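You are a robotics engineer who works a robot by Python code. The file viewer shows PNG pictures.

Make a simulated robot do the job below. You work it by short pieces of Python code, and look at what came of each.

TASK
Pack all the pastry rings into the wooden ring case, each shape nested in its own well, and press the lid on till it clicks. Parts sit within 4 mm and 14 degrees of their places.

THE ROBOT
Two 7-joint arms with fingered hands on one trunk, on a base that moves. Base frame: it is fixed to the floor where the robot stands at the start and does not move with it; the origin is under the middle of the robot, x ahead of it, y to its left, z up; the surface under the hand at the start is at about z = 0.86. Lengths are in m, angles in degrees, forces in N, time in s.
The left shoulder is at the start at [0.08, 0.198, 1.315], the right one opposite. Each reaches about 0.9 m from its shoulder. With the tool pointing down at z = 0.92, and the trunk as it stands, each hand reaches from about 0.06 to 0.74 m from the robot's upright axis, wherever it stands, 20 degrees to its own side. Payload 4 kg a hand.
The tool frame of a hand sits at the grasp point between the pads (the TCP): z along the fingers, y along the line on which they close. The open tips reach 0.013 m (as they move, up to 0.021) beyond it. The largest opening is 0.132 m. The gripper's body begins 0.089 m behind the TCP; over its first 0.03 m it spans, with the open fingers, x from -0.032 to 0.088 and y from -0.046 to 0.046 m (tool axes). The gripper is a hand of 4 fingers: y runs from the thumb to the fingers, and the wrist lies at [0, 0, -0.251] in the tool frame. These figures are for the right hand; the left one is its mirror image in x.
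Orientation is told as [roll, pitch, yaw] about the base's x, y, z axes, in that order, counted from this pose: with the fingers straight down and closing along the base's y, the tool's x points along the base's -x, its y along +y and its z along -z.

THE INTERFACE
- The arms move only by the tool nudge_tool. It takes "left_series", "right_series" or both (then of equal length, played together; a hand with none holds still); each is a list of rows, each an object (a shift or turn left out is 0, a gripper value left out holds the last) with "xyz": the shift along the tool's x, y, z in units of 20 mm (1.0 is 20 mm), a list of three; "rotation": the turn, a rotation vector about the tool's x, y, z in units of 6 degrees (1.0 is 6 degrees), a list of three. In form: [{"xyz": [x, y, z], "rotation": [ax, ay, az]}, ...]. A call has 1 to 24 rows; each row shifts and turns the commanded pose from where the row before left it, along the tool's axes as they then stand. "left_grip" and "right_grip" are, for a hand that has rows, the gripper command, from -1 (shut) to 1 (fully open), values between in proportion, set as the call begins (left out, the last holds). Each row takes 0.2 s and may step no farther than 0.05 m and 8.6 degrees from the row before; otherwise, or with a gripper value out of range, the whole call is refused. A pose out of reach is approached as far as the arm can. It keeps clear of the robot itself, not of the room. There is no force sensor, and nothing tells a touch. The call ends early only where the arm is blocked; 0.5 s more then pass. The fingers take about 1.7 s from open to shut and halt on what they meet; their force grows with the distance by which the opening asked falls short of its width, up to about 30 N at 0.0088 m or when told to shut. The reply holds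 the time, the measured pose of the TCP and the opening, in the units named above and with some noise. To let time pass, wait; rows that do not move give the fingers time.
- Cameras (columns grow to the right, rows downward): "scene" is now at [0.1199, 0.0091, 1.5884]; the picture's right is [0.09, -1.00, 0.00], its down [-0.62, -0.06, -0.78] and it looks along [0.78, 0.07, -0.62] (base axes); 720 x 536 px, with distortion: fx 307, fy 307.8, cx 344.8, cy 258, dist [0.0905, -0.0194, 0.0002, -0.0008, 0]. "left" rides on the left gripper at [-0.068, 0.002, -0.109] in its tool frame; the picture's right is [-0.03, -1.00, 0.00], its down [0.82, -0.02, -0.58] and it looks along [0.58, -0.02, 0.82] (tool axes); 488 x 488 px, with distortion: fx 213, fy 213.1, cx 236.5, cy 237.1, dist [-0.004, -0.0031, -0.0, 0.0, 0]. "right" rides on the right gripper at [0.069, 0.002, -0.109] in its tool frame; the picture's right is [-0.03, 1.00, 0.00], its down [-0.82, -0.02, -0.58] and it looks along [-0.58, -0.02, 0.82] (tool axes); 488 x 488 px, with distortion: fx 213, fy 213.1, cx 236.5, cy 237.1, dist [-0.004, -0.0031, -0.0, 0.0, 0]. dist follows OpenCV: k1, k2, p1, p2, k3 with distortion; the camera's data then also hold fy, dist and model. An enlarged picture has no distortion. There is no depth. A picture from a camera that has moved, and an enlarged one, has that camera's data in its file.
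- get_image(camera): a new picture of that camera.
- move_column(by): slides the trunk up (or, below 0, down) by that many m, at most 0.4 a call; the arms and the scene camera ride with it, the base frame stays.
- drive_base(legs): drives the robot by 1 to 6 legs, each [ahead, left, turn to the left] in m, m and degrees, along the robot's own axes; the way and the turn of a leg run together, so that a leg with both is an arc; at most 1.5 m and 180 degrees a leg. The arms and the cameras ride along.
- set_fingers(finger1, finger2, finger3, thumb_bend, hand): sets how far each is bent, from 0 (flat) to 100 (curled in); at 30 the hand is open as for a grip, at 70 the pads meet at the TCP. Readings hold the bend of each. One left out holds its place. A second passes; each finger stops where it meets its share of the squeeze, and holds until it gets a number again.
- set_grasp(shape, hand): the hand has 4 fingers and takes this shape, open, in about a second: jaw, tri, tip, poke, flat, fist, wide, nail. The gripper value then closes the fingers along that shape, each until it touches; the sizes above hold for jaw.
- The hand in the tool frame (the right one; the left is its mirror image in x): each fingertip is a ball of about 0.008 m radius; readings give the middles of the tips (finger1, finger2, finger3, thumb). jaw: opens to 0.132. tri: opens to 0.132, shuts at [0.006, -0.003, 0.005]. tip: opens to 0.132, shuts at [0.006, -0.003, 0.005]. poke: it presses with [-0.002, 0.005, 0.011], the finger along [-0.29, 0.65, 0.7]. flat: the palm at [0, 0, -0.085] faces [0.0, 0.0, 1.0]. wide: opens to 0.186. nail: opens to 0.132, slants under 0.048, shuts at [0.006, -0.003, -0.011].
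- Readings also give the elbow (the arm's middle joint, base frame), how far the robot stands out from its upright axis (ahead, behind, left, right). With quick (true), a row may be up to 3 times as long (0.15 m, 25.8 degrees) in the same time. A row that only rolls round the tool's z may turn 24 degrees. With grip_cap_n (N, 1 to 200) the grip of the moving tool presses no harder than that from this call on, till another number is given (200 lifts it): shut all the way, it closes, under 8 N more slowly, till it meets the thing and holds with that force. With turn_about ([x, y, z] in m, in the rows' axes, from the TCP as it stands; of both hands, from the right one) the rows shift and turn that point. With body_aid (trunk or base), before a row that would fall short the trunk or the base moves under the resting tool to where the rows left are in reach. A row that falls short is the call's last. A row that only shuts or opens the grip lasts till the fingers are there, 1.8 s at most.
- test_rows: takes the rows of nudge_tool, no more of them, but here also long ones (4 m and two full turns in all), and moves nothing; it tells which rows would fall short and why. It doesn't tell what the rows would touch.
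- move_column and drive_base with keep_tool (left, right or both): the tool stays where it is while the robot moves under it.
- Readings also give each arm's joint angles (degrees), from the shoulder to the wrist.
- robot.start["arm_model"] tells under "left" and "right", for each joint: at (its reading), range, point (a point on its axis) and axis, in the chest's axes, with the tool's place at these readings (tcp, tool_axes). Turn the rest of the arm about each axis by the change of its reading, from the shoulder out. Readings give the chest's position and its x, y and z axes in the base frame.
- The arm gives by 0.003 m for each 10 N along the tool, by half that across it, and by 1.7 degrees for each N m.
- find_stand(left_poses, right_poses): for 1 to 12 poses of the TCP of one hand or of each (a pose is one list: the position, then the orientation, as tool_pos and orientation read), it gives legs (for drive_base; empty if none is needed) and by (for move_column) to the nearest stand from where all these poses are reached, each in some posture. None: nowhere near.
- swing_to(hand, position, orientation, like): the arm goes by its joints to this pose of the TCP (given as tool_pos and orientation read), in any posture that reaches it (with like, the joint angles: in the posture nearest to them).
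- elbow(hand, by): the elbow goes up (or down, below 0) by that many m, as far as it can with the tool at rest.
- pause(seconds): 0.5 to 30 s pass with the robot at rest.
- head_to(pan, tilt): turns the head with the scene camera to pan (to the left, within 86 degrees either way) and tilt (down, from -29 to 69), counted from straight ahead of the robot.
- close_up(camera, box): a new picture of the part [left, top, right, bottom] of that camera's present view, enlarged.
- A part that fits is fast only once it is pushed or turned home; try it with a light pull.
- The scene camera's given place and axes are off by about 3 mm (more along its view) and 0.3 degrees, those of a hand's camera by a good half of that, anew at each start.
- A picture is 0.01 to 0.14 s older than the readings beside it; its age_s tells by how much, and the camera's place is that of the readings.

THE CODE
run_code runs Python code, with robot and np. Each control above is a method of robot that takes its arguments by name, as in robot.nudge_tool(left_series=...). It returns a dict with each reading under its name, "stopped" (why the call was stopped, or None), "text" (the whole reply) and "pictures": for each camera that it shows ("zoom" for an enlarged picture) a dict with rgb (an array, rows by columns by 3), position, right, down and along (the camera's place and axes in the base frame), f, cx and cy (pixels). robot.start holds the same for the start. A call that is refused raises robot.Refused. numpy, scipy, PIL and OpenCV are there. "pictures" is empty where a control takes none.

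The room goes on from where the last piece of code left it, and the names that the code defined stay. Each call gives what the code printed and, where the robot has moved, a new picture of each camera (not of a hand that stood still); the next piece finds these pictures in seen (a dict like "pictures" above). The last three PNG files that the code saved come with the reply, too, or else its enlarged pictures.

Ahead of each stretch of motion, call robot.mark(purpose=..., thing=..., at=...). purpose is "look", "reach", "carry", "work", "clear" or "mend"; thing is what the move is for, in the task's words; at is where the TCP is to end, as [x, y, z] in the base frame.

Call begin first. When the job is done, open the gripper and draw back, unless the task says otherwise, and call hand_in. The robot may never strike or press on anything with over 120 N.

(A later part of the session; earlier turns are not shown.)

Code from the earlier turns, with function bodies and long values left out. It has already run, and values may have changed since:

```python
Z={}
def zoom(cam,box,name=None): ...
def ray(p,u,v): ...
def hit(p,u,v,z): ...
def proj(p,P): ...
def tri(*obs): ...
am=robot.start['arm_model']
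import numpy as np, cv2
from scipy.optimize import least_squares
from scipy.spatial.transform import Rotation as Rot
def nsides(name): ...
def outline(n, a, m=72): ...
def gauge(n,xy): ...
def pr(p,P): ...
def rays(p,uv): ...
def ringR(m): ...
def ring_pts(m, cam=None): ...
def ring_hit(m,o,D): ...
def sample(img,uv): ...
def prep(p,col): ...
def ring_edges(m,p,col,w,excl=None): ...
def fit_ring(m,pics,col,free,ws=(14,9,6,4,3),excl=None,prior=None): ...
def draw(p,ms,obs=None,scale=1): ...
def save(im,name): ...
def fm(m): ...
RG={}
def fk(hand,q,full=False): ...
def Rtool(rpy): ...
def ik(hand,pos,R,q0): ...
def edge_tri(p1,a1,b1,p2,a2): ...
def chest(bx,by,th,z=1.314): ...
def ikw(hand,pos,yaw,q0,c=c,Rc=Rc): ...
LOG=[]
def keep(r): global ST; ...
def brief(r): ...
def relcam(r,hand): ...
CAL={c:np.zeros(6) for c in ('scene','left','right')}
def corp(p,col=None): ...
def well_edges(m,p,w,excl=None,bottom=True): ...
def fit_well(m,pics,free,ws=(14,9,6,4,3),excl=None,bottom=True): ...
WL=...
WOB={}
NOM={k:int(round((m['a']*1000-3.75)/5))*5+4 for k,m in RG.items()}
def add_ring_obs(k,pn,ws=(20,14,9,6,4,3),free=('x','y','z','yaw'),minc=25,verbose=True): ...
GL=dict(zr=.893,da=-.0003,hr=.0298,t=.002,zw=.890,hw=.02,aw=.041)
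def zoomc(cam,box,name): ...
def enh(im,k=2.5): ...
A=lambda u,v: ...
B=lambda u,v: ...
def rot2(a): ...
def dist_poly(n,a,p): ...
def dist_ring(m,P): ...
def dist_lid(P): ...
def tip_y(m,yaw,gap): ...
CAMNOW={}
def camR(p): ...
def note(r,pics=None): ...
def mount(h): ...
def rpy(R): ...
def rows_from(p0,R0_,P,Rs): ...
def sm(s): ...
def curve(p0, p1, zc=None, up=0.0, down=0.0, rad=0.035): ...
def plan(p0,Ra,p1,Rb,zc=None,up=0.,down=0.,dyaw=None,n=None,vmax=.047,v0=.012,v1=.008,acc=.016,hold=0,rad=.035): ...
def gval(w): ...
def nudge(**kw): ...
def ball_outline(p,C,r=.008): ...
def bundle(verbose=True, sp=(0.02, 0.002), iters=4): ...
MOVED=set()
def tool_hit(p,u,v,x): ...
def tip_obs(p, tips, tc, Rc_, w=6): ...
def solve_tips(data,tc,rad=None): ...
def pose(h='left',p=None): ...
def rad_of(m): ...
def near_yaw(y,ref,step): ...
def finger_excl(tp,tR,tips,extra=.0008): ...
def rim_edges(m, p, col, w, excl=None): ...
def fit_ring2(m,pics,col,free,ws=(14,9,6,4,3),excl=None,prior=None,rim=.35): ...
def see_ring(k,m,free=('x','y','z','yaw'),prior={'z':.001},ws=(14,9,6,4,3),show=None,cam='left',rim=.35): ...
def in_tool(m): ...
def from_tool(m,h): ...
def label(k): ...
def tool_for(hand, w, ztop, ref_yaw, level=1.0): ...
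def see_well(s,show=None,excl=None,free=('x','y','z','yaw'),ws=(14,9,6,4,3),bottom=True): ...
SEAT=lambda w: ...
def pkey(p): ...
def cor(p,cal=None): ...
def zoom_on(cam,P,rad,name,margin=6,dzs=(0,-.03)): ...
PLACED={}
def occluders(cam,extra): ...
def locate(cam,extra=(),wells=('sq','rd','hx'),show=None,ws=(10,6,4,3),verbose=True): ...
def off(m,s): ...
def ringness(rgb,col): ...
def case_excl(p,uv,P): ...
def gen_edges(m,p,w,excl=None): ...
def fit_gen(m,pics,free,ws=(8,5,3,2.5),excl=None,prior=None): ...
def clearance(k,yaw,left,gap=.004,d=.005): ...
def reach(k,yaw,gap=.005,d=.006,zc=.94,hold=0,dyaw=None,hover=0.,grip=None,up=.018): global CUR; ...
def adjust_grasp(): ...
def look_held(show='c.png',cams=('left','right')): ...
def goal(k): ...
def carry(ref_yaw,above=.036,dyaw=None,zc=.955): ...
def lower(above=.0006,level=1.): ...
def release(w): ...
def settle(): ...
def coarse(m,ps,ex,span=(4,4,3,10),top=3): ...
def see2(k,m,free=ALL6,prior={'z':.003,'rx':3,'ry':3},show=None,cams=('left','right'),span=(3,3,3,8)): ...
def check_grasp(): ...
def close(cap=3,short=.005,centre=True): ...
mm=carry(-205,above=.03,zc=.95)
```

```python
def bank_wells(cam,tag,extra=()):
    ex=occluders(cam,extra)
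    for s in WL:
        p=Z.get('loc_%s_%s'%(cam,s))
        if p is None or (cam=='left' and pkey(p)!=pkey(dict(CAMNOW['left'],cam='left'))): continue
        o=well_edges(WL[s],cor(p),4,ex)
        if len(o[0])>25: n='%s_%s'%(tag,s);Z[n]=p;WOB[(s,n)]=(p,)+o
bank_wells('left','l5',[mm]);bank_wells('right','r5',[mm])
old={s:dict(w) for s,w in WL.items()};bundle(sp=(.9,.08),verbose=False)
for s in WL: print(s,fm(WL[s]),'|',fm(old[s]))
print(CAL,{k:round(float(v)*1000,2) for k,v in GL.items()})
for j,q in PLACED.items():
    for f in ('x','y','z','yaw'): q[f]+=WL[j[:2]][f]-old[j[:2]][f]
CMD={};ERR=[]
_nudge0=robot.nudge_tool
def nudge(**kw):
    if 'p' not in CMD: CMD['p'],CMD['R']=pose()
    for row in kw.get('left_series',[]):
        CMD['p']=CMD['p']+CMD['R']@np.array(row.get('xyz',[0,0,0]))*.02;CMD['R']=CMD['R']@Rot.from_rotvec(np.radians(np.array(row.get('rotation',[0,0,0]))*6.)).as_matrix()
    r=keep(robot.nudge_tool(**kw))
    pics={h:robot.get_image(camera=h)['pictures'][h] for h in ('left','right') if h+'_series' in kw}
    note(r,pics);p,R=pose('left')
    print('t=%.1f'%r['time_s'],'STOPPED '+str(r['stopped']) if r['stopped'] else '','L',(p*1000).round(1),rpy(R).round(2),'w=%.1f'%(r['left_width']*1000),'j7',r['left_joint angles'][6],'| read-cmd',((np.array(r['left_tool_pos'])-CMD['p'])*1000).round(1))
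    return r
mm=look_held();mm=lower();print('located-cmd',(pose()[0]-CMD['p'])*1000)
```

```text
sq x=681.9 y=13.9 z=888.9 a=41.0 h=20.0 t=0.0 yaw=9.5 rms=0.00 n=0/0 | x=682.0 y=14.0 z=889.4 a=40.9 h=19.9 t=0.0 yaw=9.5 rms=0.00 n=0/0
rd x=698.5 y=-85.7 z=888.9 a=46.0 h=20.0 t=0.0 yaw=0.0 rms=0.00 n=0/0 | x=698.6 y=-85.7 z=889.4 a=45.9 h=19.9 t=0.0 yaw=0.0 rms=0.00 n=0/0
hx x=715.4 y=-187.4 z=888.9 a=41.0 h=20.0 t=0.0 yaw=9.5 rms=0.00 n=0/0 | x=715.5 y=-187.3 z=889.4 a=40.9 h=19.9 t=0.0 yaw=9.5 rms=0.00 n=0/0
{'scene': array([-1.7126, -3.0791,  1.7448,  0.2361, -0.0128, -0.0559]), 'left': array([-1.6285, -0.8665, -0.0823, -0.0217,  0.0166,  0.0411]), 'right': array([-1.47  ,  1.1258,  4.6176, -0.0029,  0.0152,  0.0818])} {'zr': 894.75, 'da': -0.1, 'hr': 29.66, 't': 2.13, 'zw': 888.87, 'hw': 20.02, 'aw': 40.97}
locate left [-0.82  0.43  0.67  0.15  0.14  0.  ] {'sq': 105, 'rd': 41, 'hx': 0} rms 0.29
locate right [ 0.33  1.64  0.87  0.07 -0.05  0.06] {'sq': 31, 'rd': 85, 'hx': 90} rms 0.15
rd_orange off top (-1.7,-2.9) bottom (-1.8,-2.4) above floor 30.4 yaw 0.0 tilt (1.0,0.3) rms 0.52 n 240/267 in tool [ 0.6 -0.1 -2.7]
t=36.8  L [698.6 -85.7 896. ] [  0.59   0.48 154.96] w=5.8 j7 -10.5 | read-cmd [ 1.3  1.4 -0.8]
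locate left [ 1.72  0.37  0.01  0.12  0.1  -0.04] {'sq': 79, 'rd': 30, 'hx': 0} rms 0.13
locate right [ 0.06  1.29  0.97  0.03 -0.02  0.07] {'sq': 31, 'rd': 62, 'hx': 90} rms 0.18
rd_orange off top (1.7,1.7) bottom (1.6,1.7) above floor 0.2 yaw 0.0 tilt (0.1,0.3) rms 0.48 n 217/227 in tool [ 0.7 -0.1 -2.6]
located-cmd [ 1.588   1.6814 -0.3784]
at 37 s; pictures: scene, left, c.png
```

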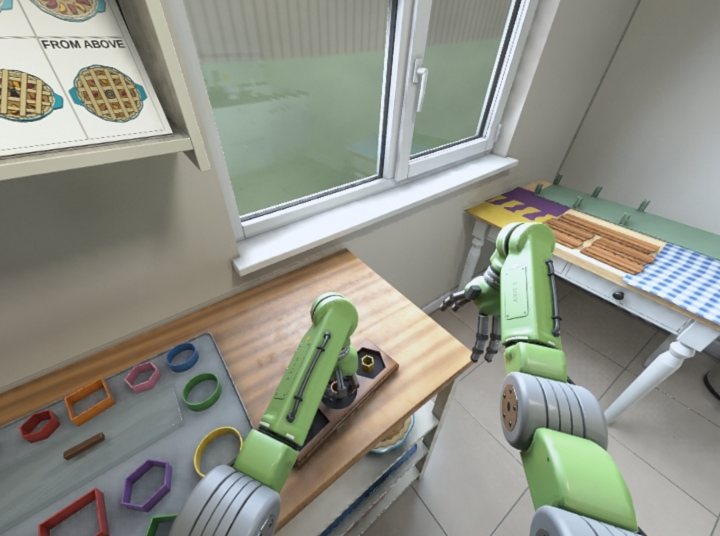

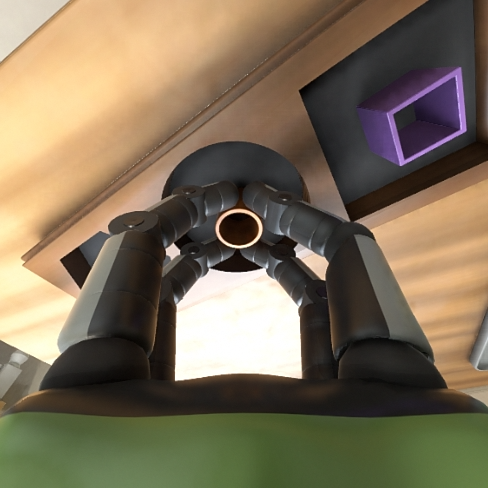

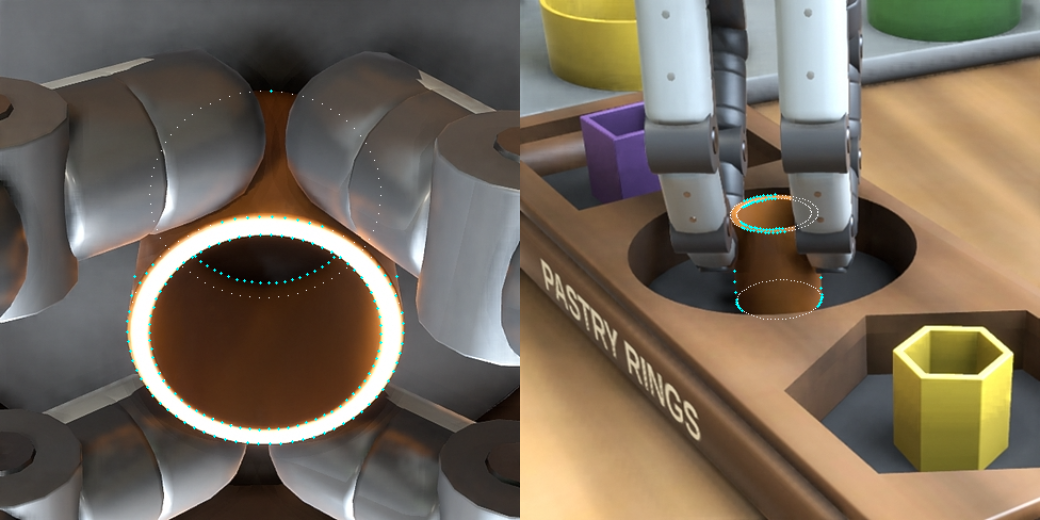

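```python
mm=lower(above=.0005,level=1.);print('located-cmd',(pose()[0]-CMD['p'])*1000,rpy(pose()[1])-rpy(CMD['R']))
for r in LOG[-8:]: print(r['time_s'],r['left_tool_pos'],r['left_orientation'],r['left_joint angles'],r['chest position'],r['robot x, y, heading'])
```

```text
t=37.3  L [700.  -85.6 897.6] [  0.61   1.   155.09] w=5.8 j7 -10.5 | read-cmd [ 2.1  1.2 -0.3]
locate left [-0.37 -1.1   0.19  0.16  0.02  0.03] {'sq': 79, 'rd': 32, 'hx': 0} rms 0.19
locate right [ 0.27  1.38  0.78  0.04 -0.05  0.05] {'sq': 29, 'rd': 63, 'hx': 91} rms 0.16
rd_orange off top (1.1,0.2) bottom (1.1,-0.0) above floor 0.6 yaw 0.0 tilt (-0.4,0.1) rms 0.48 n 213/226 in tool [ 0.8 -0.2 -2.6]
located-cmd [ 2.6841  1.796  -0.2403] [ 0.0722 -0.1002  0.4047]
23.6 [0.6828, 0.0139, 0.9257] [0.1, -0.2, 143.1] [-11.1, -32.2, 83.2, 61.5, 59.8, -147.5, -16.7] [0.2666, 0.1879, 1.3147] [0.2631, 0.1925, -39.1]
25.3 [0.6802, 0.0119, 0.8946] [0.5, 0.1, 144.4] [-11.2, -31.2, 76.5, 64.4, 55.2, -141.0, -20.2] [0.2664, 0.1879, 1.3147] [0.2631, 0.1925, -39.1]
26.7 [0.6804, 0.0119, 0.8948] [0.5, 0.1, 144.4] [-11.2, -31.2, 76.6, 64.4, 55.1, -141.0, -20.2] [0.2664, 0.188, 1.3147] [0.2631, 0.1925, -39.1]
29.7 [1.0363, 0.1375, 0.8929] [0.1, -0.2, 116.2] [24.5, 49.4, 14.1, 30.3, 38.1, -114.9, -101.0] [0.2696, 0.1881, 1.314] [0.2631, 0.1926, -39.1]
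31.3 [1.0343, 0.1339, 0.8943] [0.0, 0.3, 116.2] [24.2, 48.0, 15.4, 31.2, 38.7, -115.7, -100.2] [0.2695, 0.1879, 1.314] [0.2631, 0.1925, -39.1]
34.5 [0.6967, -0.0891, 0.9257] [-0.2, 0.1, 154.7] [-18.2, -7.3, 76.1, 38.9, 51.8, -137.3, -5.9] [0.2669, 0.1865, 1.3153] [0.2631, 0.1926, -39.1]
36.8 [0.6992, -0.0842, 0.8957] [0.7, 0.5, 155.0] [-17.3, -8.7, 71.5, 42.3, 48.0, -131.2, -10.5] [0.2668, 0.1865, 1.3153] [0.2631, 0.1925, -39.1]
37.3 [0.6983, -0.086, 0.8965] [0.6, 1.0, 155.2] [-17.6, -9.0, 71.5, 42.7, 47.5, -130.8, -10.5] [0.2669, 0.1865, 1.3153] [0.2631, 0.1925, -39.1]
at 37 s; pictures: scene, c.png
```

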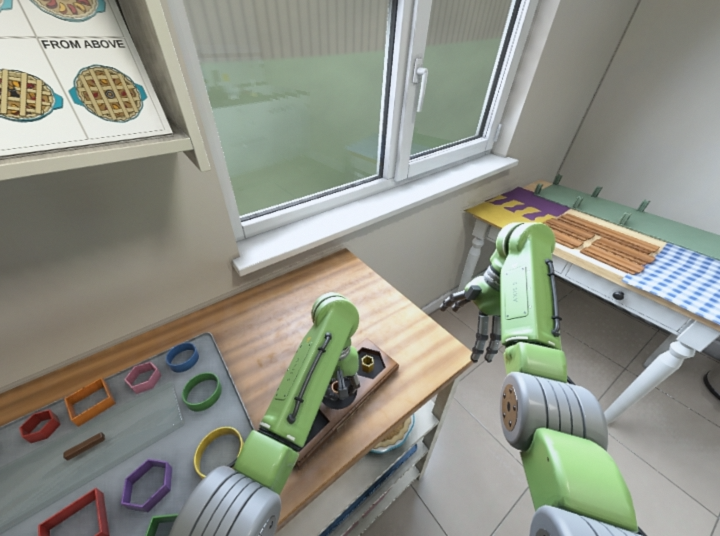

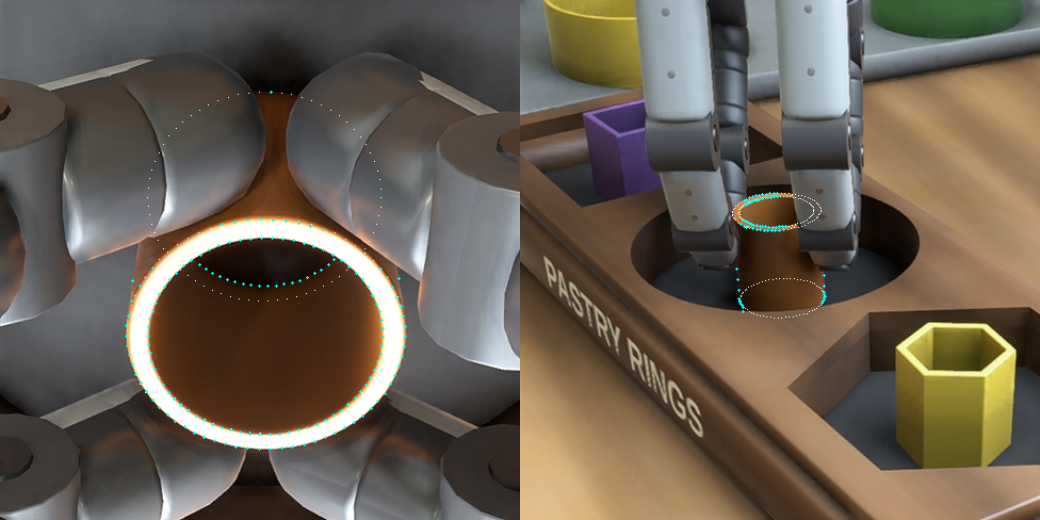

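```python
mm=release(.028)
def options(k,gap=.0045,d=.005,lo=-300,hi=-60):
    m=RG[k];left=[j for j in RG if j not in MOVED]
    if m['n']==4: c=[(m['yaw']+45*i,'flat' if i%2==0 else 'corner') for i in range(-9,1)]
    elif m['n']==6: c=[(m['yaw']+30*i,'corner' if i%2==0 else 'flat') for i in range(-12,1)]
    else: c=[(15*i,'') for i in range(-20,-3)]
    print(k,NOM[k],' | '.join('%.0f %s %.0f%s'%(y,t,(q:=clearance(k,y,left,gap,d))[0]*1000,'('+q[1][:5]+')' if q[0]<.005 else '') for y,t in c if lo<y<hi))
for j in ('hx_orange','sq_blue','rd_red'): options(j)
```

```text
t=38.8  L [699.8 -85.4 897.5] [  0.61   0.98 155.07] w=30.4 j7 -10.5 | read-cmd [ 2.   1.4 -0.3]
locate left [-0.4  -1.11  0.23  0.15  0.02  0.02] {'sq': 74, 'rd': 31, 'hx': 4} rms 0.17
locate right [ 0.04  1.34  1.    0.03 -0.02  0.06] {'sq': 29, 'rd': 58, 'hx': 90} rms 0.17
PLACED rd_orange off top (0.9,0.1) bottom (0.8,0.2) above floor 0.2 yaw 0.0 tilt (0.2,0.2) rms 0.50 n 262/286
hx_orange 19 -292 corner 10 | -262 flat 12 | -232 corner 5(rd_pi) | -202 flat -3(rd_pi) | -172 corner 3(rd_pi) | -142 flat -2(rd_pi) | -112 corner 10 | -82 flat 12
sq_blue 19 -281 flat 6 | -236 corner 2(lid) | -191 flat -2(lid) | -146 corner -0(lid) | -101 flat 6
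rd_red 19 -285  3(rd_pu) | -270  -1(rd_pu) | -255  -2(rd_pu) | -240  2(rd_pu) | -225  4(lid) | -210  3(lid) | -195  5(lid) | -180  8 | -165  5(rd_pu) | -150  -1(rd_pu) | -135  -2(rd_pu) | -120  1(rd_pu) | -105  3(rd_pu) | -90  -1(rd_pu) | -75  -2(rd_pu)
at 39 s; pictures: scene, left, c.png
```

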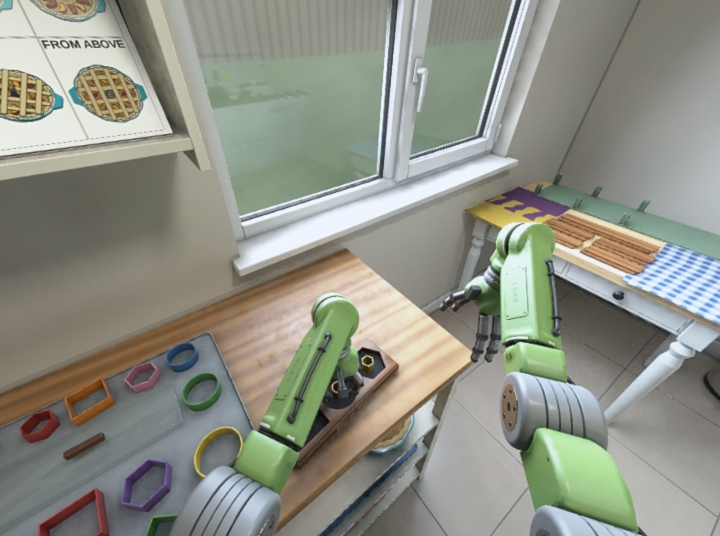

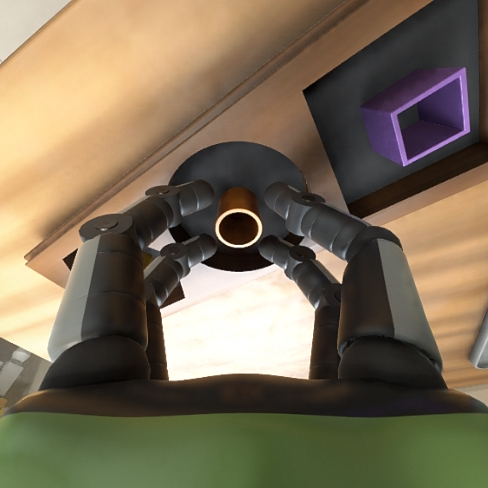

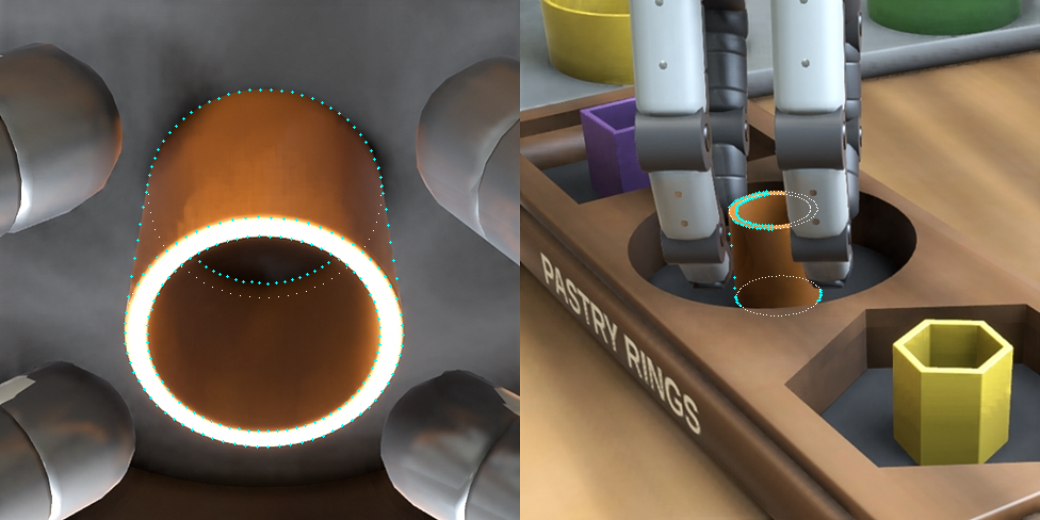

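```python
lib13=r'''
def skew(v): return np.array([[0,-v[2],v[1]],[v[2],0,-v[0]],[-v[1],v[0],0]])
def kf_move(rows):
    p0=CMD['p'].copy()
    for row in rows:
        CMD['p']=CMD['p']+CMD['R']@np.array(row.get('xyz',[0,0,0]))*.02;CMD['R']=CMD['R']@Rot.from_rotvec(np.radians(np.array(row.get('rotation',[0,0,0]))*6.)).as_matrix()
    d=CMD['p']-p0;F=np.eye(6);F[:3,3:]=-skew(d);CMD['moved']=np.linalg.norm(d)>1e-4
    if CMD['moved']:
        CMD['P']=F@CMD['P']@F.T+np.diag([.00025]*3+[np.radians(.02)]*3)**2*(1+10*np.linalg.norm(d));CMD['pre']=(CMD['p'].copy(),CMD['R'].copy(),CMD['P'].copy())
def kf_meas(p,R,sig,say=True):
    # replaces the last measurement of the same stop
    p0,R0_,P=CMD['pre'];y=np.r_[p-p0,Rot.from_matrix(R@R0_.T).as_rotvec()];K=P@np.linalg.inv(P+np.diag([sig]*3+[np.radians(.3)]*3)**2);x=K@y
    CMD['p']=p0+x[:3];CMD['R']=Rot.from_rotvec(x[3:]).as_matrix()@R0_;CMD['P']=(np.eye(6)-K)@P
    if say: print('   innov',(y[:3]*1000).round(1),np.degrees(y[3:]).round(2))
def cmd(): return CMD['p'].copy(),CMD['R'].copy()
def nudge(**kw):
    kf_move(kw.get('left_series',[]))
    r=keep(robot.nudge_tool(**kw))
    pics={h:robot.get_image(camera=h)['pictures'][h] for h in ('left','right') if h+'_series' in kw}
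    note(r,pics);p,R=pose('left')
    print('t=%.1f'%r['time_s'],'STOPPED '+str(r['stopped']) if r['stopped'] else '','L',(p*1000).round(1),rpy(R).round(2),'w=%.1f'%(r['left_width']*1000),'j7',r['left_joint angles'][6])
    if CMD['moved']: kf_meas((p+np.array(r['left_tool_pos']))/2,R,.0012,say=False)
    return r
def reach(k,yaw,gap=.005,d=.006,zc=.94,hold=0,dyaw=None,hover=0.,grip=None,up=.018):
    global CUR
    m=RG[k];left=[j for j in RG if j not in MOVED];c=clearance(k,yaw,left,gap,d);print(k,'clearance %.1f to %s, contact %.1f open %.1f'%(c[0]*1e3,c[1],(c[2]-.008)*2e3,(c[3]-.008)*2e3))
    CUR=dict(k=k,yaw=yaw,d=d,wc=(c[2]-.008)*2,wo=(c[3]-.008)*2)
    tp,tR=cmd();tgt=np.array([m['x'],m['y'],m['z']-d+.005+hover])
    rows=plan(tp,tR,tgt,Rtool([0,0,yaw]),zc=zc,up=up,down=max(.002,.021-hover),hold=hold,dyaw=dyaw,v1=.005)
    t=robot.test_rows(left_series=rows)['text'];assert t.startswith('every row'),t
    robot.mark(purpose='reach',thing=label(k),at=(tgt-[0,0,hover]).tolist())
    r=nudge(left_series=rows,left_grip=gval(grip or CUR['wo']));assert not r['stopped']
    h=check_grasp();tp,tR=pose();kf_meas(tp+np.array([m[f]-CUR['m'][f] for f in 'xyz']),tR,.001);return h
def look_held(show='c.png',cams=('left','right')):
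    k=CUR['k'];g=from_tool(CUR['m'],CUR['hand']);locate('left',[g]);locate('right',[g],verbose=False);g=from_tool(CUR['m'],CUR['hand']);kf_meas(*pose(),.0009)
    mm=see2(k,g,show=show,cams=cams);CUR['m']=mm;CUR['hand']=in_tool(mm);print(k,off(mm,k[:2]),'in tool',(CUR['hand'][0]*1000).round(1));return mm
def inner(k):
    c=[j for j in PLACED if j[:2]==k[:2] and NOM[j]==NOM[k]-5];return PLACED[c[0]] if c else None
def goal(k,share=.4):
    w=dict(WL[k[:2]]);q=inner(k)
    if CUR.get('goal'): return CUR['goal']
    if q:
        w['x']+=share*(q['x']-w['x']);w['y']+=share*(q['y']-w['y'])
        if w['n']: st=360/w['n'];w['yaw']+=share*((q['yaw']-w['yaw']+st/2)%st-st/2)
    return w
def gaps(m,k):
    # least room of the held ring's lower edge to the ring within and to the well
    c=(np.array([m['x'],m['y'],m['z']])-ringR(m)[:,2]*m['h'])[:2];n=m['n'];t=(np.arange(n or 72)+.5)*2*np.pi/(n or 72);U=np.c_[np.cos(t),np.sin(t)]/(np.cos(np.pi/n) if n else 1)
    w=WL[k[:2]];q=inner(k);gw=w['a']-gauge(n,(c+U*m['a']@rot2(m['yaw']).T-[w['x'],w['y']])@rot2(w['yaw'])).max()
    gi=m['a']-m['t']-gauge(n,([q['x'],q['y']]+U*q['a']@rot2(q['yaw']).T-c)@rot2(m['yaw'])).max() if q else 9
    return round(gi*1000,1),round(gw*1000,1)
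def carry(ref_yaw,above=.034,dyaw=None,zc=.958):
    k=CUR['k'];w=goal(k);tp,tR=cmd();tgt,Rt=tool_for(CUR['hand'],w,SEAT(w)+above,ref_yaw,level=0)
    rows=plan(tp,tR,tgt,Rt,zc=zc,up=.033,down=.010,dyaw=dyaw,v0=.008,v1=.003)
    t=robot.test_rows(left_series=rows)['text'];assert t.startswith('every row'),t
    robot.mark(purpose='carry',thing=label(k),at=(tgt-[0,0,above]).tolist())
    r=nudge(left_series=rows);assert not r['stopped'];print('tips',(np.array(r['left_fingertips'])[:,1:]*1000).ravel())
    mm=look_held();print('room inner/well',gaps(mm,k));return mm
def lower(above=.0006,level=1.,trust=.5):
    k=CUR['k'];w=goal(k);tp,tR=pose();cp,cR=cmd();tgt,Rt=tool_for(CUR['hand'],w,SEAT(w)+above,rpy(tR)[2],level=level)
    tp=tp+trust*(cp-tp);tR=Rot.from_rotvec(Rot.from_matrix(cR@tR.T).as_rotvec()*trust).as_matrix()@tR
    if tp[2]-tgt[2]>.02:
        fz=np.array([.0,.04,.16,.38,.63,.84,.96,1]);fs=np.array([.8,1,1,1,1,1,1,1]);rv=Rot.from_matrix(tR.T@Rt).as_rotvec()
        P=[np.r_[tp[:2]+(tgt-tp)[:2]*b,tp[2]+(tgt-tp)[2]*a] for a,b in zip(fz,fs)];rows=rows_from(tp,tR,P,[tR@Rot.from_rotvec(rv*b).as_matrix() for b in fs])
    else: rows=plan(tp,tR,tgt,Rt,v0=.005,v1=.004,acc=.01)
    r=nudge(left_series=rows);mm=look_held();print('room inner/well',gaps(mm,k));return mm
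def settle():
    k=CUR['k'];g=dict(CUR['m'],rx=0,ry=0,z=SEAT(WL[k[:2]]));locate('left',[g],verbose=False);locate('right',[g],verbose=False)
    mm=see2(k,g,show='c.png',prior={'z':.002,'rx':1,'ry':1});PLACED[k]=mm;print('PLACED',k,off(mm,k[:2]))
    q=inner(k)
    if q:
        j=[j for j in PLACED if PLACED[j] is q][0];q=see2(j,dict(q,rx=0,ry=0),free=('x','y','yaw'),prior={},cams=('left',),span=(2,2,0,6));print('   inner',j,off(q,j[:2]))
        if q['cnt']>.55*q['of']: PLACED[j]=q
    return mm
'''
open('lib13.py','w').write(lib13); exec(lib13)
tp,tR=pose();CMD['p']=tp+[-.0005,0,0];CMD['R']=Rot.from_rotvec(Rot.from_matrix(CMD['R']@tR.T).as_rotvec()*.5).as_matrix()@tR;CMD['P']=np.diag([.0007]*3+[np.radians(.2)]*3)**2
h=reach('hx_orange',RG['hx_orange']['yaw']-120,gap=.005,d=.006)
```

```text
hx_orange clearance 8.7 to sq_red, contact 25.2 open 36.8
Traceback (most recent call last):
  File "code50", line 79, in <module>
    h=reach('hx_orange',RG['hx_orange']['yaw']-120,gap=.005,d=.006)
AssertionError: left hand would fall short: row 8, 9, 10, 11, 12, 13, 14 (row 8: the arm would meet the robot's body; short by 0.018 m and 4.0 degrees; another posture of the arm reaches the last pose; with body_aid the robot looks for a place from which the rows are in reach)
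left fingertips at the last pose, as now bent (base frame): [[0.674, 0.343, 0.887], [0.688, 0.376, 0.886], [0.647, 0.393, 0.886], [0.633, 0.359, 0.887]]
at 39 s; pictures: scene
```

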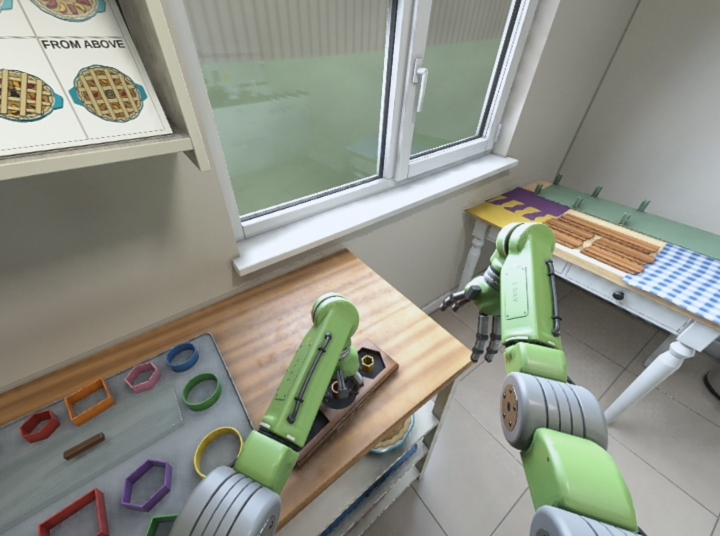

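```python
SH=np.array([.451,.292])
_curve0=curve
BULGE=[0.]
def curve(p0,p1,zc=None,up=0.,down=0.,rad=.035):
    P,S=_curve0(p0,p1,zc,up,down,rad)
    if zc is not None and BULGE[0]:
        d=np.array(p1[:2])-p0[:2];n=np.array([-d[1],d[0]])/np.linalg.norm(d)
        if n@((np.array(p1[:2])+p0[:2])/2-SH)<0: n=-n
        P=P.copy();P[:,:2]+=BULGE[0]*(4*S*(1-S))[:,None]*n
    return P,S
tp,tR=cmd()
for k,yaw in (('hx_orange',-112),('hx_orange',-232),('sq_green',-166),('rd_pink',-180)):
  m=RG[k]
  for b in (0,.04,.08,.12):
    BULGE[0]=b
    rows=plan(tp,tR,[m['x'],m['y'],.894],Rtool([0,0,yaw]),zc=.935,up=.018,down=.021)
    print(k,yaw,b,len(rows),robot.test_rows(left_series=rows)['text'].split('\n')[0][:150])
```

```text
hx_orange -112 0 15 left hand would fall short: row 8, 9, 10, 11, 12, 13, 14 (row 8: the arm would meet the robot's body; short by 0.033 m and 7.0 degrees; another postur
hx_orange -112 0.04 15 left hand would fall short: row 7, 8, 9, 10, 11, 12, 13, 14 (row 7: the arm would meet the robot's body; short by 0.018 m and 4.0 degrees; another pos
hx_orange -112 0.08 15 left hand would fall short: row 9, 10, 11, 12, 13 (row 9: the arm would meet the robot's body; short by 0.031 m and 6.0 degrees; another posture of th
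hx_orange -112 0.12 16 left hand would fall short: row 11, 12, 13, 14 (row 11: the arm would meet the robot's body; short by 0.032 m and 6.0 degrees; another posture of the 
hx_orange -232 0 14 left hand would fall short: row 7, 8, 9, 10, 11, 12, 13 (row 7: the arm would meet the robot's body; short by 0.017 m and 1.0 degrees; another posture
hx_orange -232 0.04 14 left hand would fall short: row 7, 8, 9, 10, 11, 12 (row 7: the arm would meet the robot's body; short by 0.042 m and 2.0 degrees; another posture of 
hx_orange -232 0.08 14 left hand would fall short: row 9, 10, 11, 12 (row 9: the arm would meet the robot's body; short by 0.035 m and 2.0 degrees; another posture of the ar
hx_orange -232 0.12 15 left hand would fall short: row 11, 12, 13 (row 11: the arm would meet the robot's body; short by 0.045 m and 2.0 degrees; another posture of the arm 
sq_green -166 0 12 left hand would fall short: row 7, 8, 9, 10, 11 (row 7: the arm would meet the robot's body; short by 0.016 m and 2.0 degrees; the last pose is in rea
sq_green -166 0.04 12 left hand would fall short: row 7, 8, 9, 10 (row 7: the arm would meet the robot's body; short by 0.045 m and 5.0 degrees; the last pose is in reach w
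sq_green -166 0.08 13 left hand would fall short: row 8, 9, 10, 11 (row 8: the arm would meet the robot's body; short by 0.02 m and 2.0 degrees; the last pose is in reach w
sq_green -166 0.12 14 left hand would fall short: row 10, 11, 12 (row 10: the arm would meet the robot's body; short by 0.043 m and 4.0 degrees; the last pose is in reach w
rd_pink -180 0 15 left hand would fall short: row 7, 8, 9, 10, 11, 12, 13, 14 (row 7: the arm would meet the robot's body; short by 0.028 m and 1.0 degrees; another pos
rd_pink -180 0.04 15 left hand would fall short: row 6, 7, 8, 9, 10, 11, 12, 13 (row 6: the arm would meet the robot's body; short by 0.006 m and 0.0 degrees; another post
rd_pink -180 0.08 16 left hand would fall short: row 10, 11, 12, 13, 14 (row 10: the arm would meet the robot's body; short by 0.043 m and 2.0 degrees; another posture of 
rd_pink -180 0.12 16 left hand would fall short: row 11, 12, 13, 14 (row 11: the arm would meet the robot's body; short by 0.034 m and 2.0 degrees; another posture of the
at 39 s; pictures: scene
```

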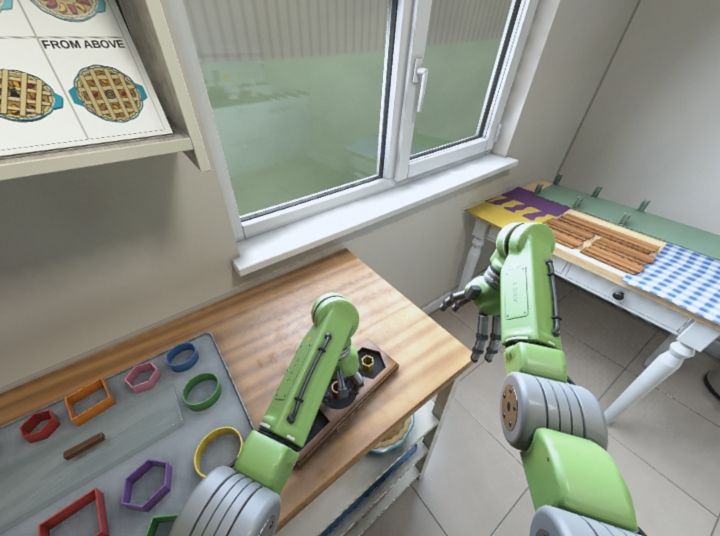

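```python
BULGE[0]=.08
for k,yaw in (('hx_orange',-112),('sq_green',-166),('rd_pink',-180),('sq_yellow',-191),('hx_purple',-164),('sq_red',-176),('rd_yellow',-180)):
    m=RG[k]
    for z in (.894,.945):
        rows=plan(tp,tR,[m['x'],m['y'],z],Rtool([0,0,yaw]),zc=.946,up=.018,down=.021)
        print(k,z,len(rows),robot.test_rows(left_series=rows)['text'].split('\n')[0][:330])
P=lambda k,z,y:[RG[k]['x'],RG[k]['y'],z,0,0,y]
near=[P(k,z,y) for k,y in (('hx_orange',-112),('sq_green',-166),('rd_pink',180)) for z in (.894,.945)]
print(robot.find_stand(left_poses=[[float(v) for v in q] for q in near])['text'])
print(robot.find_stand(left_poses=[[float(v) for v in q] for q in near+[P('rd_purple',.894,-165),P('hx_red',.894,-170),[.715,-.187,.894,0,0,-170]]])['text'])
```

```text
hx_orange 0.894 16 left hand would fall short: row 9, 10, 11, 12, 13 (row 9: the arm would meet the robot's body; short by 0.017 m and 3.0 degrees; another posture of the arm reaches the last pose; with body_aid the robot looks for a place from which the rows are in reach)
hx_orange 0.945 15 left hand would fall short: row 9, 11, 12, 13, 14, 15 (row 9: the arm would meet the robot's body; short by 0.038 m and 8.0 degrees; another posture of the arm reaches the last pose; with body_aid the robot looks for a place from which the rows are in reach)
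sq_green 0.894 13 left hand would fall short: row 8, 9, 10, 11 (row 8: the arm would meet the robot's body; short by 0.033 m and 3.0 degrees; the last pose is in reach with the trunk moved by 0.05 m; with body_aid the robot looks for a place from which the rows are in reach)
sq_green 0.945 12 left hand would fall short: row 8, 9, 10, 11, 12 (row 8: the arm would meet the robot's body; short by 0.046 m and 4.0 degrees; the last pose is in reach with the trunk moved by 0.1 m; with body_aid the robot looks for a place from which the rows are in reach)
rd_pink 0.894 16 left hand would fall short: row 9, 10, 11, 12, 13, 14 (row 9: the arm would meet the robot's body; short by 0.023 m and 1.0 degrees; another posture of the arm reaches the last pose; with body_aid the robot looks for a place from which the rows are in reach)
rd_pink 0.945 15 left hand would fall short: row 9, 10, 11, 12, 13, 14, 15 (row 9: the arm would meet the robot's body; short by 0.044 m and 2.0 degrees; another posture of the arm reaches the last pose; with body_aid the robot looks for a place from which the rows are in reach)
sq_yellow 0.894 18 left hand would fall short: row 9, 10, 11, 12, 13, 14, 15, 16 (row 9: the arm would meet the robot's body; short by 0.007 m and 0.0 degrees; another posture of the arm reaches the last pose; with body_aid the robot looks for a place from which the rows are in reach)
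sq_yellow 0.945 17 left hand would fall short: row 9, 10, 11, 12, 13, 14, 15, 16, 17 (row 9: the arm would meet the robot's body; short by 0.034 m and 1.0 degrees; another posture of the arm reaches the last pose; with body_aid the robot looks for a place from which the rows are in reach)
hx_purple 0.894 13 left hand would fall short: row 11 (row 11: the arm would meet the robot's body; short by 0.02 m and 2.0 degrees; another posture of the arm reaches the last pose; with body_aid the robot looks for a place from which the rows are in reach)
hx_purple 0.945 13 left hand would fall short: row 12, 13 (row 12: the arm would meet the robot's body; short by 0.021 m and 2.0 degrees; the last pose is in reach with the trunk moved by 0.05 m; with body_aid the robot looks for a place from which the rows are in reach)
sq_red 0.894 15 every row is in reach
sq_red 0.945 15 every row is in reach
rd_yellow 0.894 11 left hand would fall short: row 9 (row 9: the arm would meet the robot's body; short by 0.018 m and 1.0 degrees; another posture of the arm reaches the last pose; with body_aid the robot looks for a place from which the rows are in reach)
rd_yellow 0.945 10 left hand would fall short: row 8, 10 (row 8: the arm would meet the robot's body; short by 0.009 m and 1.0 degrees; the last pose is in reach with the trunk moved by 0.05 m; with body_aid the robot looks for a place from which the rows are in reach)
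legs: []
by: 0.1
legs: None
by: None
at 39 s; pictures: scene
```

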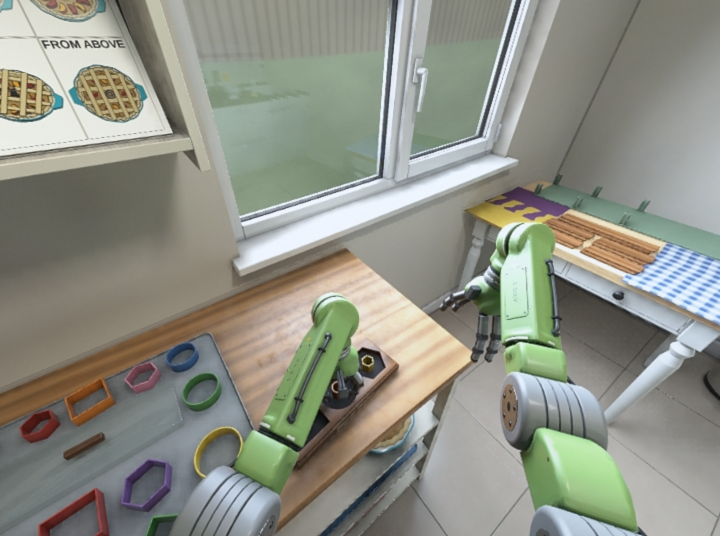

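```python
def column(by,**kw):
    z0=ST['chest position'][2];r=keep(robot.move_column(by=by,**kw));note(r,{h:robot.get_image(camera=h)['pictures'][h] for h in ('left','right')})
    p,R=pose()
    if not kw: CMD['p']=CMD['p']+[0,0,by]
    CMD['P']=CMD['P']+np.diag([.001,.001,.002]+[np.radians(.1)]*3)**2;CMD['pre']=(CMD['p'].copy(),CMD['R'].copy(),CMD['P'].copy());kf_meas((p+np.array(r['left_tool_pos']))/2,R,.0012)
    print(r['time_s'],r['stopped'],r['left_tool_pos'],r['right_tool_pos'],r['chest position'],r['trunk travel left (down, up)']);return r
robot.mark(purpose='clear',thing='orange round ring',at=(pose()[0]+[0,0,.1]).tolist())
r=column(.1)
tp,tR=cmd()
for k,yaw in (('hx_orange',-112),('sq_green',-166),('rd_pink',-180),('hx_red',-256),('rd_purple',-165)):
  for b in (0,.06):
    BULGE[0]=b;m=RG[k]
    rows=plan(tp,tR,[m['x'],m['y'],.894],Rtool([0,0,yaw]),zc=.95,up=0,down=.021)
    print(k,b,len(rows),robot.test_rows(left_series=rows)['text'].split('\n')[0][:230])
```

```text
innov [-0.5 -1.3 -1.1] [-0.18 -0.02  0.11]
40.9 None [0.6979, -0.0869, 0.9945] [0.6046, -0.3912, 1.0909] [0.2678, 0.1874, 1.4134] [-0.828, 0.012]
hx_orange 0 16 every row is in reach
hx_orange 0.06 16 every row is in reach
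sq_green 0 13 every row is in reach
sq_green 0.06 13 every row is in reach
rd_pink 0 16 every row is in reach
rd_pink 0.06 16 every row is in reach
hx_red 0 18 every row is in reach
hx_red 0.06 18 every row is in reach
rd_purple 0 20 left hand would fall short: row 18, 19, 20 (row 18: the arm is stretched; short by 0.006 m and 0.0 degrees; the last pose is in reach with the trunk moved by -0.1 m; with body_aid the robot looks for a place from which the rows ar
rd_purple 0.06 20 left hand would fall short: row 18, 19, 20 (row 18: the arm is stretched; short by 0.008 m and 0.0 degrees; the last pose is in reach with the trunk moved by -0.1 m; with body_aid the robot looks for a place from which the rows ar
at 41 s; pictures: scene, right, left
```

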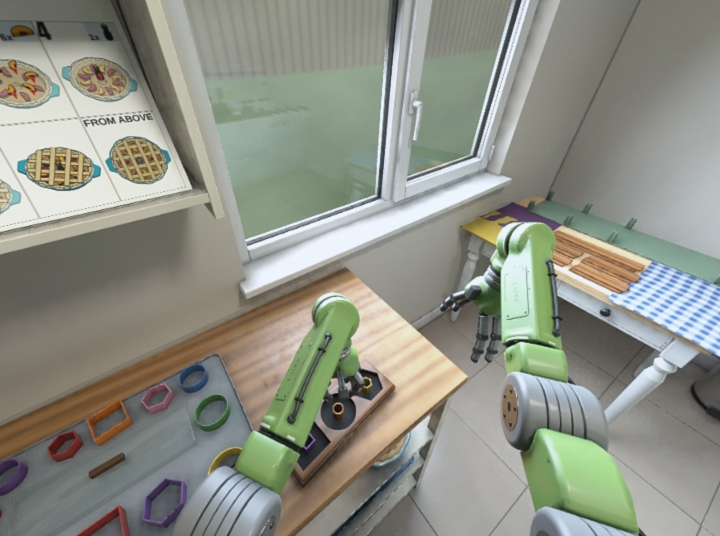

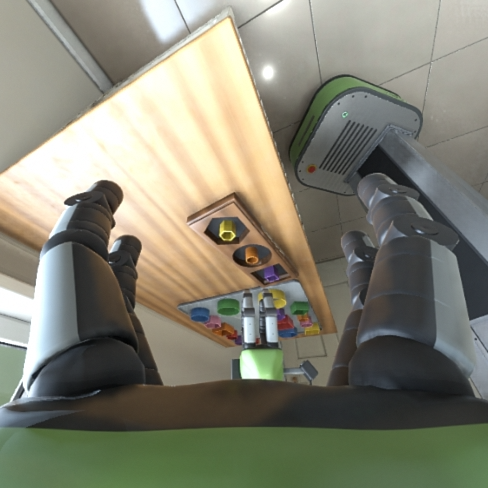

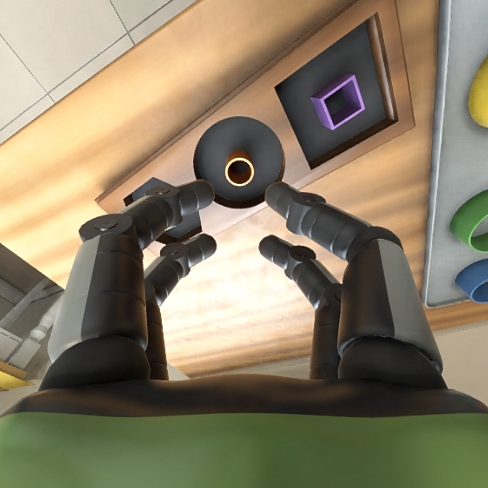

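```python
_curve1=curve
def curve(p0,p1,zc=None,up=0.,down=0.,rad=.035):
    if zc is not None and p0[2]>zc:
        P,S=_curve1(np.r_[p0[:2],zc],p1,zc,0,down,rad);P=P.copy();P[:,2]+=(p0[2]-zc)*(1-S);return P,S
    return _curve1(p0,p1,zc,up,down,rad)
BULGE[0]=.02
locate('left');kf_meas(*pose(),.001)
h=reach('hx_orange',RG['hx_orange']['yaw']-120,gap=.005,d=.006)
```

```text
locate left [0.18 0.44 0.65 0.21 0.2  0.07] {'sq': 108, 'rd': 79, 'hx': 25} rms 0.33
   innov [-0.1 -0.6 -0.7] [0.08 0.09 0.17]
hx_orange clearance 8.7 to sq_red, contact 25.2 open 36.8
t=43.3 STOPPED stopped in row 8 (left hand): the arm was blocked (arm near the robot's body); the commanded pose is now the measured one L [702.7 105.  972.5] [   0.94    0.1  -166.3 ] w=38.4 j7 5.9
Traceback (most recent call last):
  File "code54", line 9, in <module>
    h=reach('hx_orange',RG['hx_orange']['yaw']-120,gap=.005,d=.006)
AssertionError
at 43 s; pictures: scene, left, 307_zoom.png, 308_zoom.png, 309_zoom.png
```

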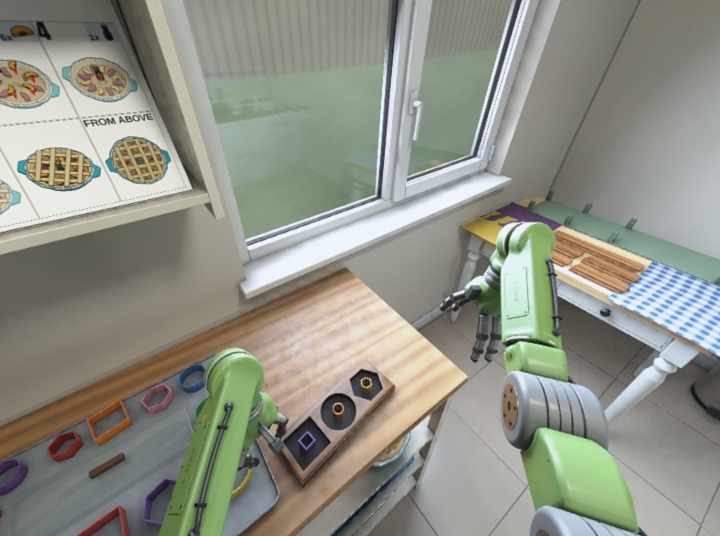

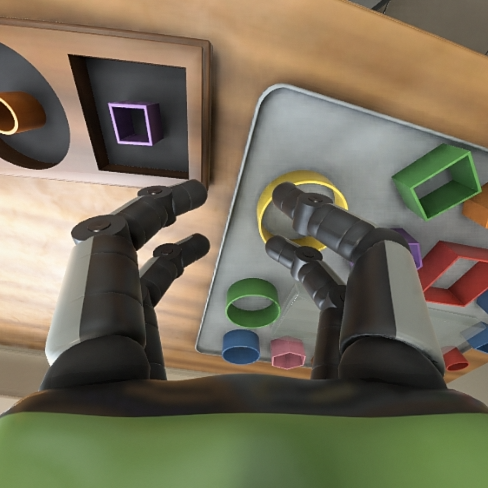

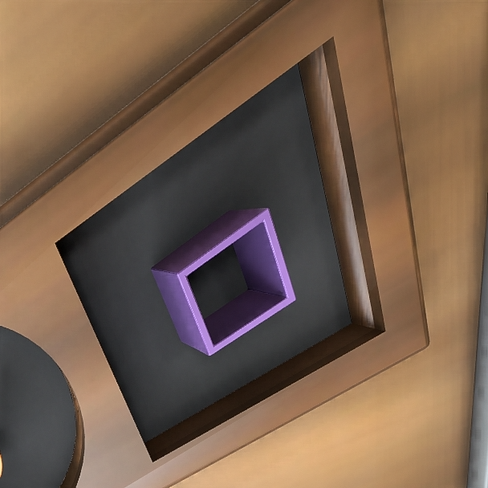

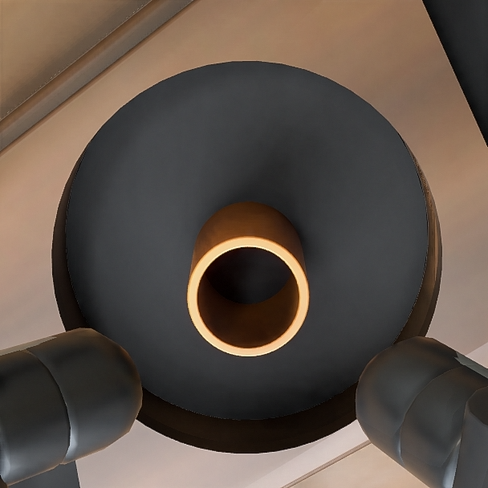

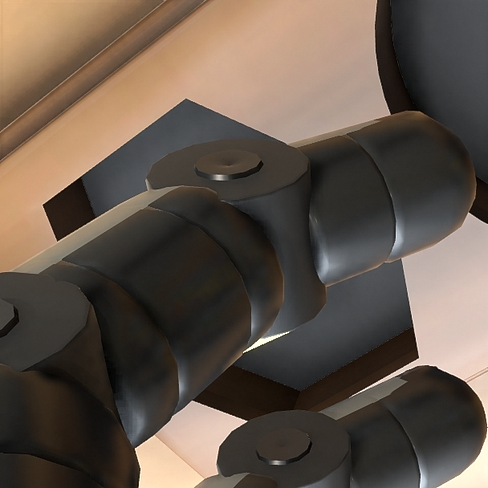

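```python
print(ST['text'])
CMD['p'],CMD['R']=pose();CMD['P']=np.diag([.001]*3+[np.radians(.15)]*3)**2;CMD['pre']=(CMD['p'].copy(),CMD['R'].copy(),CMD['P'].copy())
locate('left',wells=('sq','rd'));CMD['p'],CMD['R']=pose()
c,Rc=np.array(ST['chest position']),np.array(ST['chest axes']).T
c,Rc=chest(.2672,.1878,-39.3,1.4135)
def ikj3(pos,yaw,j3,q0):
    rg=np.array(am['left']['range']);R=Rc.T@Rtool([0,0,yaw]);p_=Rc.T@(np.array(pos)-c)
    def res(q):
        p,Rr=fk('left',q);return np.r_[(p-p_)*1000,np.degrees(Rot.from_matrix(Rr@R.T).as_rotvec())*3,(q[2]-j3)*.1]
    r=least_squares(res,np.clip(q0,rg[:,0]+.01,rg[:,1]-.01),bounds=(rg[:,0],rg[:,1]));return r.x.round(0),round(np.linalg.norm(r.fun[:6]),1),(c+Rc@fk('left',r.x,True)[2][3]).round(3)
q0=np.array(ST['left_joint angles'])
for name,pos in (('now',pose()[0]),('hx_orange',[.662,.369,.94]),('sq_green',[.659,.289,.95]),('hexwell',[.715,-.187,.9]),('sqwell',[.682,.014,.95])):
    for j3 in (80,60,40,20,0): print(name,j3,*ikj3(pos,-166,j3,q0))
```

```text
time_s: 43.3
left_tool_pos: [0.7004, 0.1042, 0.9707]
left_orientation: [0.9, 0.0, -166.2]
left_width: 0.0384
left_shape: tip
left_bend: [59.0, 59.0, 59.0, 58.0]
left_fingertips: [[-0.018, 0.0258, 0.0045], [0.0184, 0.0261, 0.0052], [0.0181, -0.0255, 0.005], [-0.0191, -0.0255, 0.0051]]
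left_joint angles: [2.9, -49.3, 84.8, 67.7, 46.2, -127.9, 5.9]
left_elbow: [0.4495, 0.2952, 1.1902]
right_tool_pos: [0.606, -0.3913, 1.0916]
right_orientation: [0.1, -14.1, 67.9]
right_width: 0.1319
right_shape: jaw
right_bend: [30.0, 30.0, 30.0, 30.0]
right_fingertips: [[0.018, 0.074, 0.0051], [-0.0178, 0.0745, 0.0052], [-0.0182, -0.0742, 0.0048], [0.0184, -0.0732, 0.0051]]
right_joint angles: [9.4, 40.5, 27.4, 44.0, 122.2, 161.3, -92.5]
right_elbow: [0.3839, -0.2206, 1.2599]
left joints allow a turn about the tool's z of: [200.0, -170.0]
trunk travel left (down, up): [-0.824, 0.016]
robot x, y, heading: [0.2631, 0.1926, -39.1]
stands out: [0.72, 0.275, 0.275, 0.355]
chest position: [0.2689, 0.187, 1.4148]
chest axes: [[0.7738, -0.6335, -0.0033], [0.6335, 0.7738, 0.0005], [0.0022, -0.0025, 1.0]]
head pan, tilt: [5.2, 38.2]
stopped in row 8 (left hand): the arm was blocked (arm near the robot's body); the commanded pose is now the measured one
locate left [ 0.2  -0.88 -0.64  0.07  0.27  0.03] {'sq': 109, 'rd': 54} rms 0.29
now 80 [   3.  -45.   80.   70.   49. -133.   10.] 0.0 [0.457 0.287 1.178]
now 60 [   3.  -33.   60.   86.   60. -148.   21.] 0.0 [0.464 0.282 1.14 ]
now 40 [   3.  -22.   41.   99.   74. -164.   35.] 0.0 [0.472 0.276 1.112]
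now 20 [   3.  -22.   41.   99.   74. -164.   35.] 0.3 [0.471 0.276 1.111]
now 0 [   3.  -22.   41.  100.   74. -164.   35.] 0.6 [0.471 0.276 1.111]
hx_orange 80 [  60.  -66.   78.   85.   41. -120.  -55.] 0.0 [0.374 0.262 1.189]
hx_orange 60 [  60.  -54.   60.   98.   48. -131.  -48.] 0.0 [0.376 0.263 1.151]
hx_orange 40 [  60.  -40.   40.  111.   56. -143.  -40.] 0.0 [0.382 0.265 1.118]
hx_orange 20 [  60.  -28.   20.  123.   65. -154.  -31.] 0.0 [0.389 0.267 1.095]
hx_orange 0 [  60.  -17.    0.  134.   72. -162.  -24.] 0.0 [0.393 0.269 1.082]
sq_green 80 [  39.  -66.   72.   94.   44. -125.  -32.] 0.0 [0.352 0.292 1.183]
sq_green 60 [  39.  -57.   60.  102.   49. -133.  -27.] 0.0 [0.355 0.292 1.157]
sq_green 40 [  39.  -43.   40.  115.   58. -146.  -17.] 0.0 [0.362 0.292 1.122]
sq_green 20 [  39.  -31.   20.  127.   69. -158.   -7.] 0.0 [0.37  0.292 1.098]
sq_green 0 [  39.  -24.    8.  134.   74. -164.   -1.] 0.3 [0.373 0.292 1.089]
hexwell 80 [-22.  31.  43.   2.  27. -91.  12.] 0.4 [0.576 0.066 1.259]
hexwell 60 [-22.  31.  43.   2.  27. -91.  12.] 0.2 [0.576 0.065 1.259]
hexwell 40 [-22.  30.  40.  10.  29. -95.  14.] 0.0 [0.573 0.07  1.244]
hexwell 20 [ -22.   32.   20.   37.   34. -107.   19.] 0.0 [0.568 0.079 1.195]
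hexwell 0 [ -22.   39.    0.   53.   37. -112.   22.] 0.0 [0.567 0.081 1.176]
sqwell 80 [ -11.  -34.   80.   53.   43. -124.   18.] 0.0 [0.486 0.25  1.185]
sqwell 60 [ -11.  -24.   60.   71.   52. -137.   26.] 0.0 [0.489 0.246 1.146]
sqwell 40 [ -11.  -14.   40.   87.   61. -148.   35.] 0.0 [0.493 0.241 1.116]
sqwell 20 [ -11.   -4.   20.  100.   70. -159.   44.] 0.0 [0.498 0.236 1.096]
sqwell 0 [ -11.    2.   10.  107.   74. -164.   49.] 0.3 [0.499 0.234 1.089]
at 43 s; pictures: 314_zoom.png, 315_zoom.png
```

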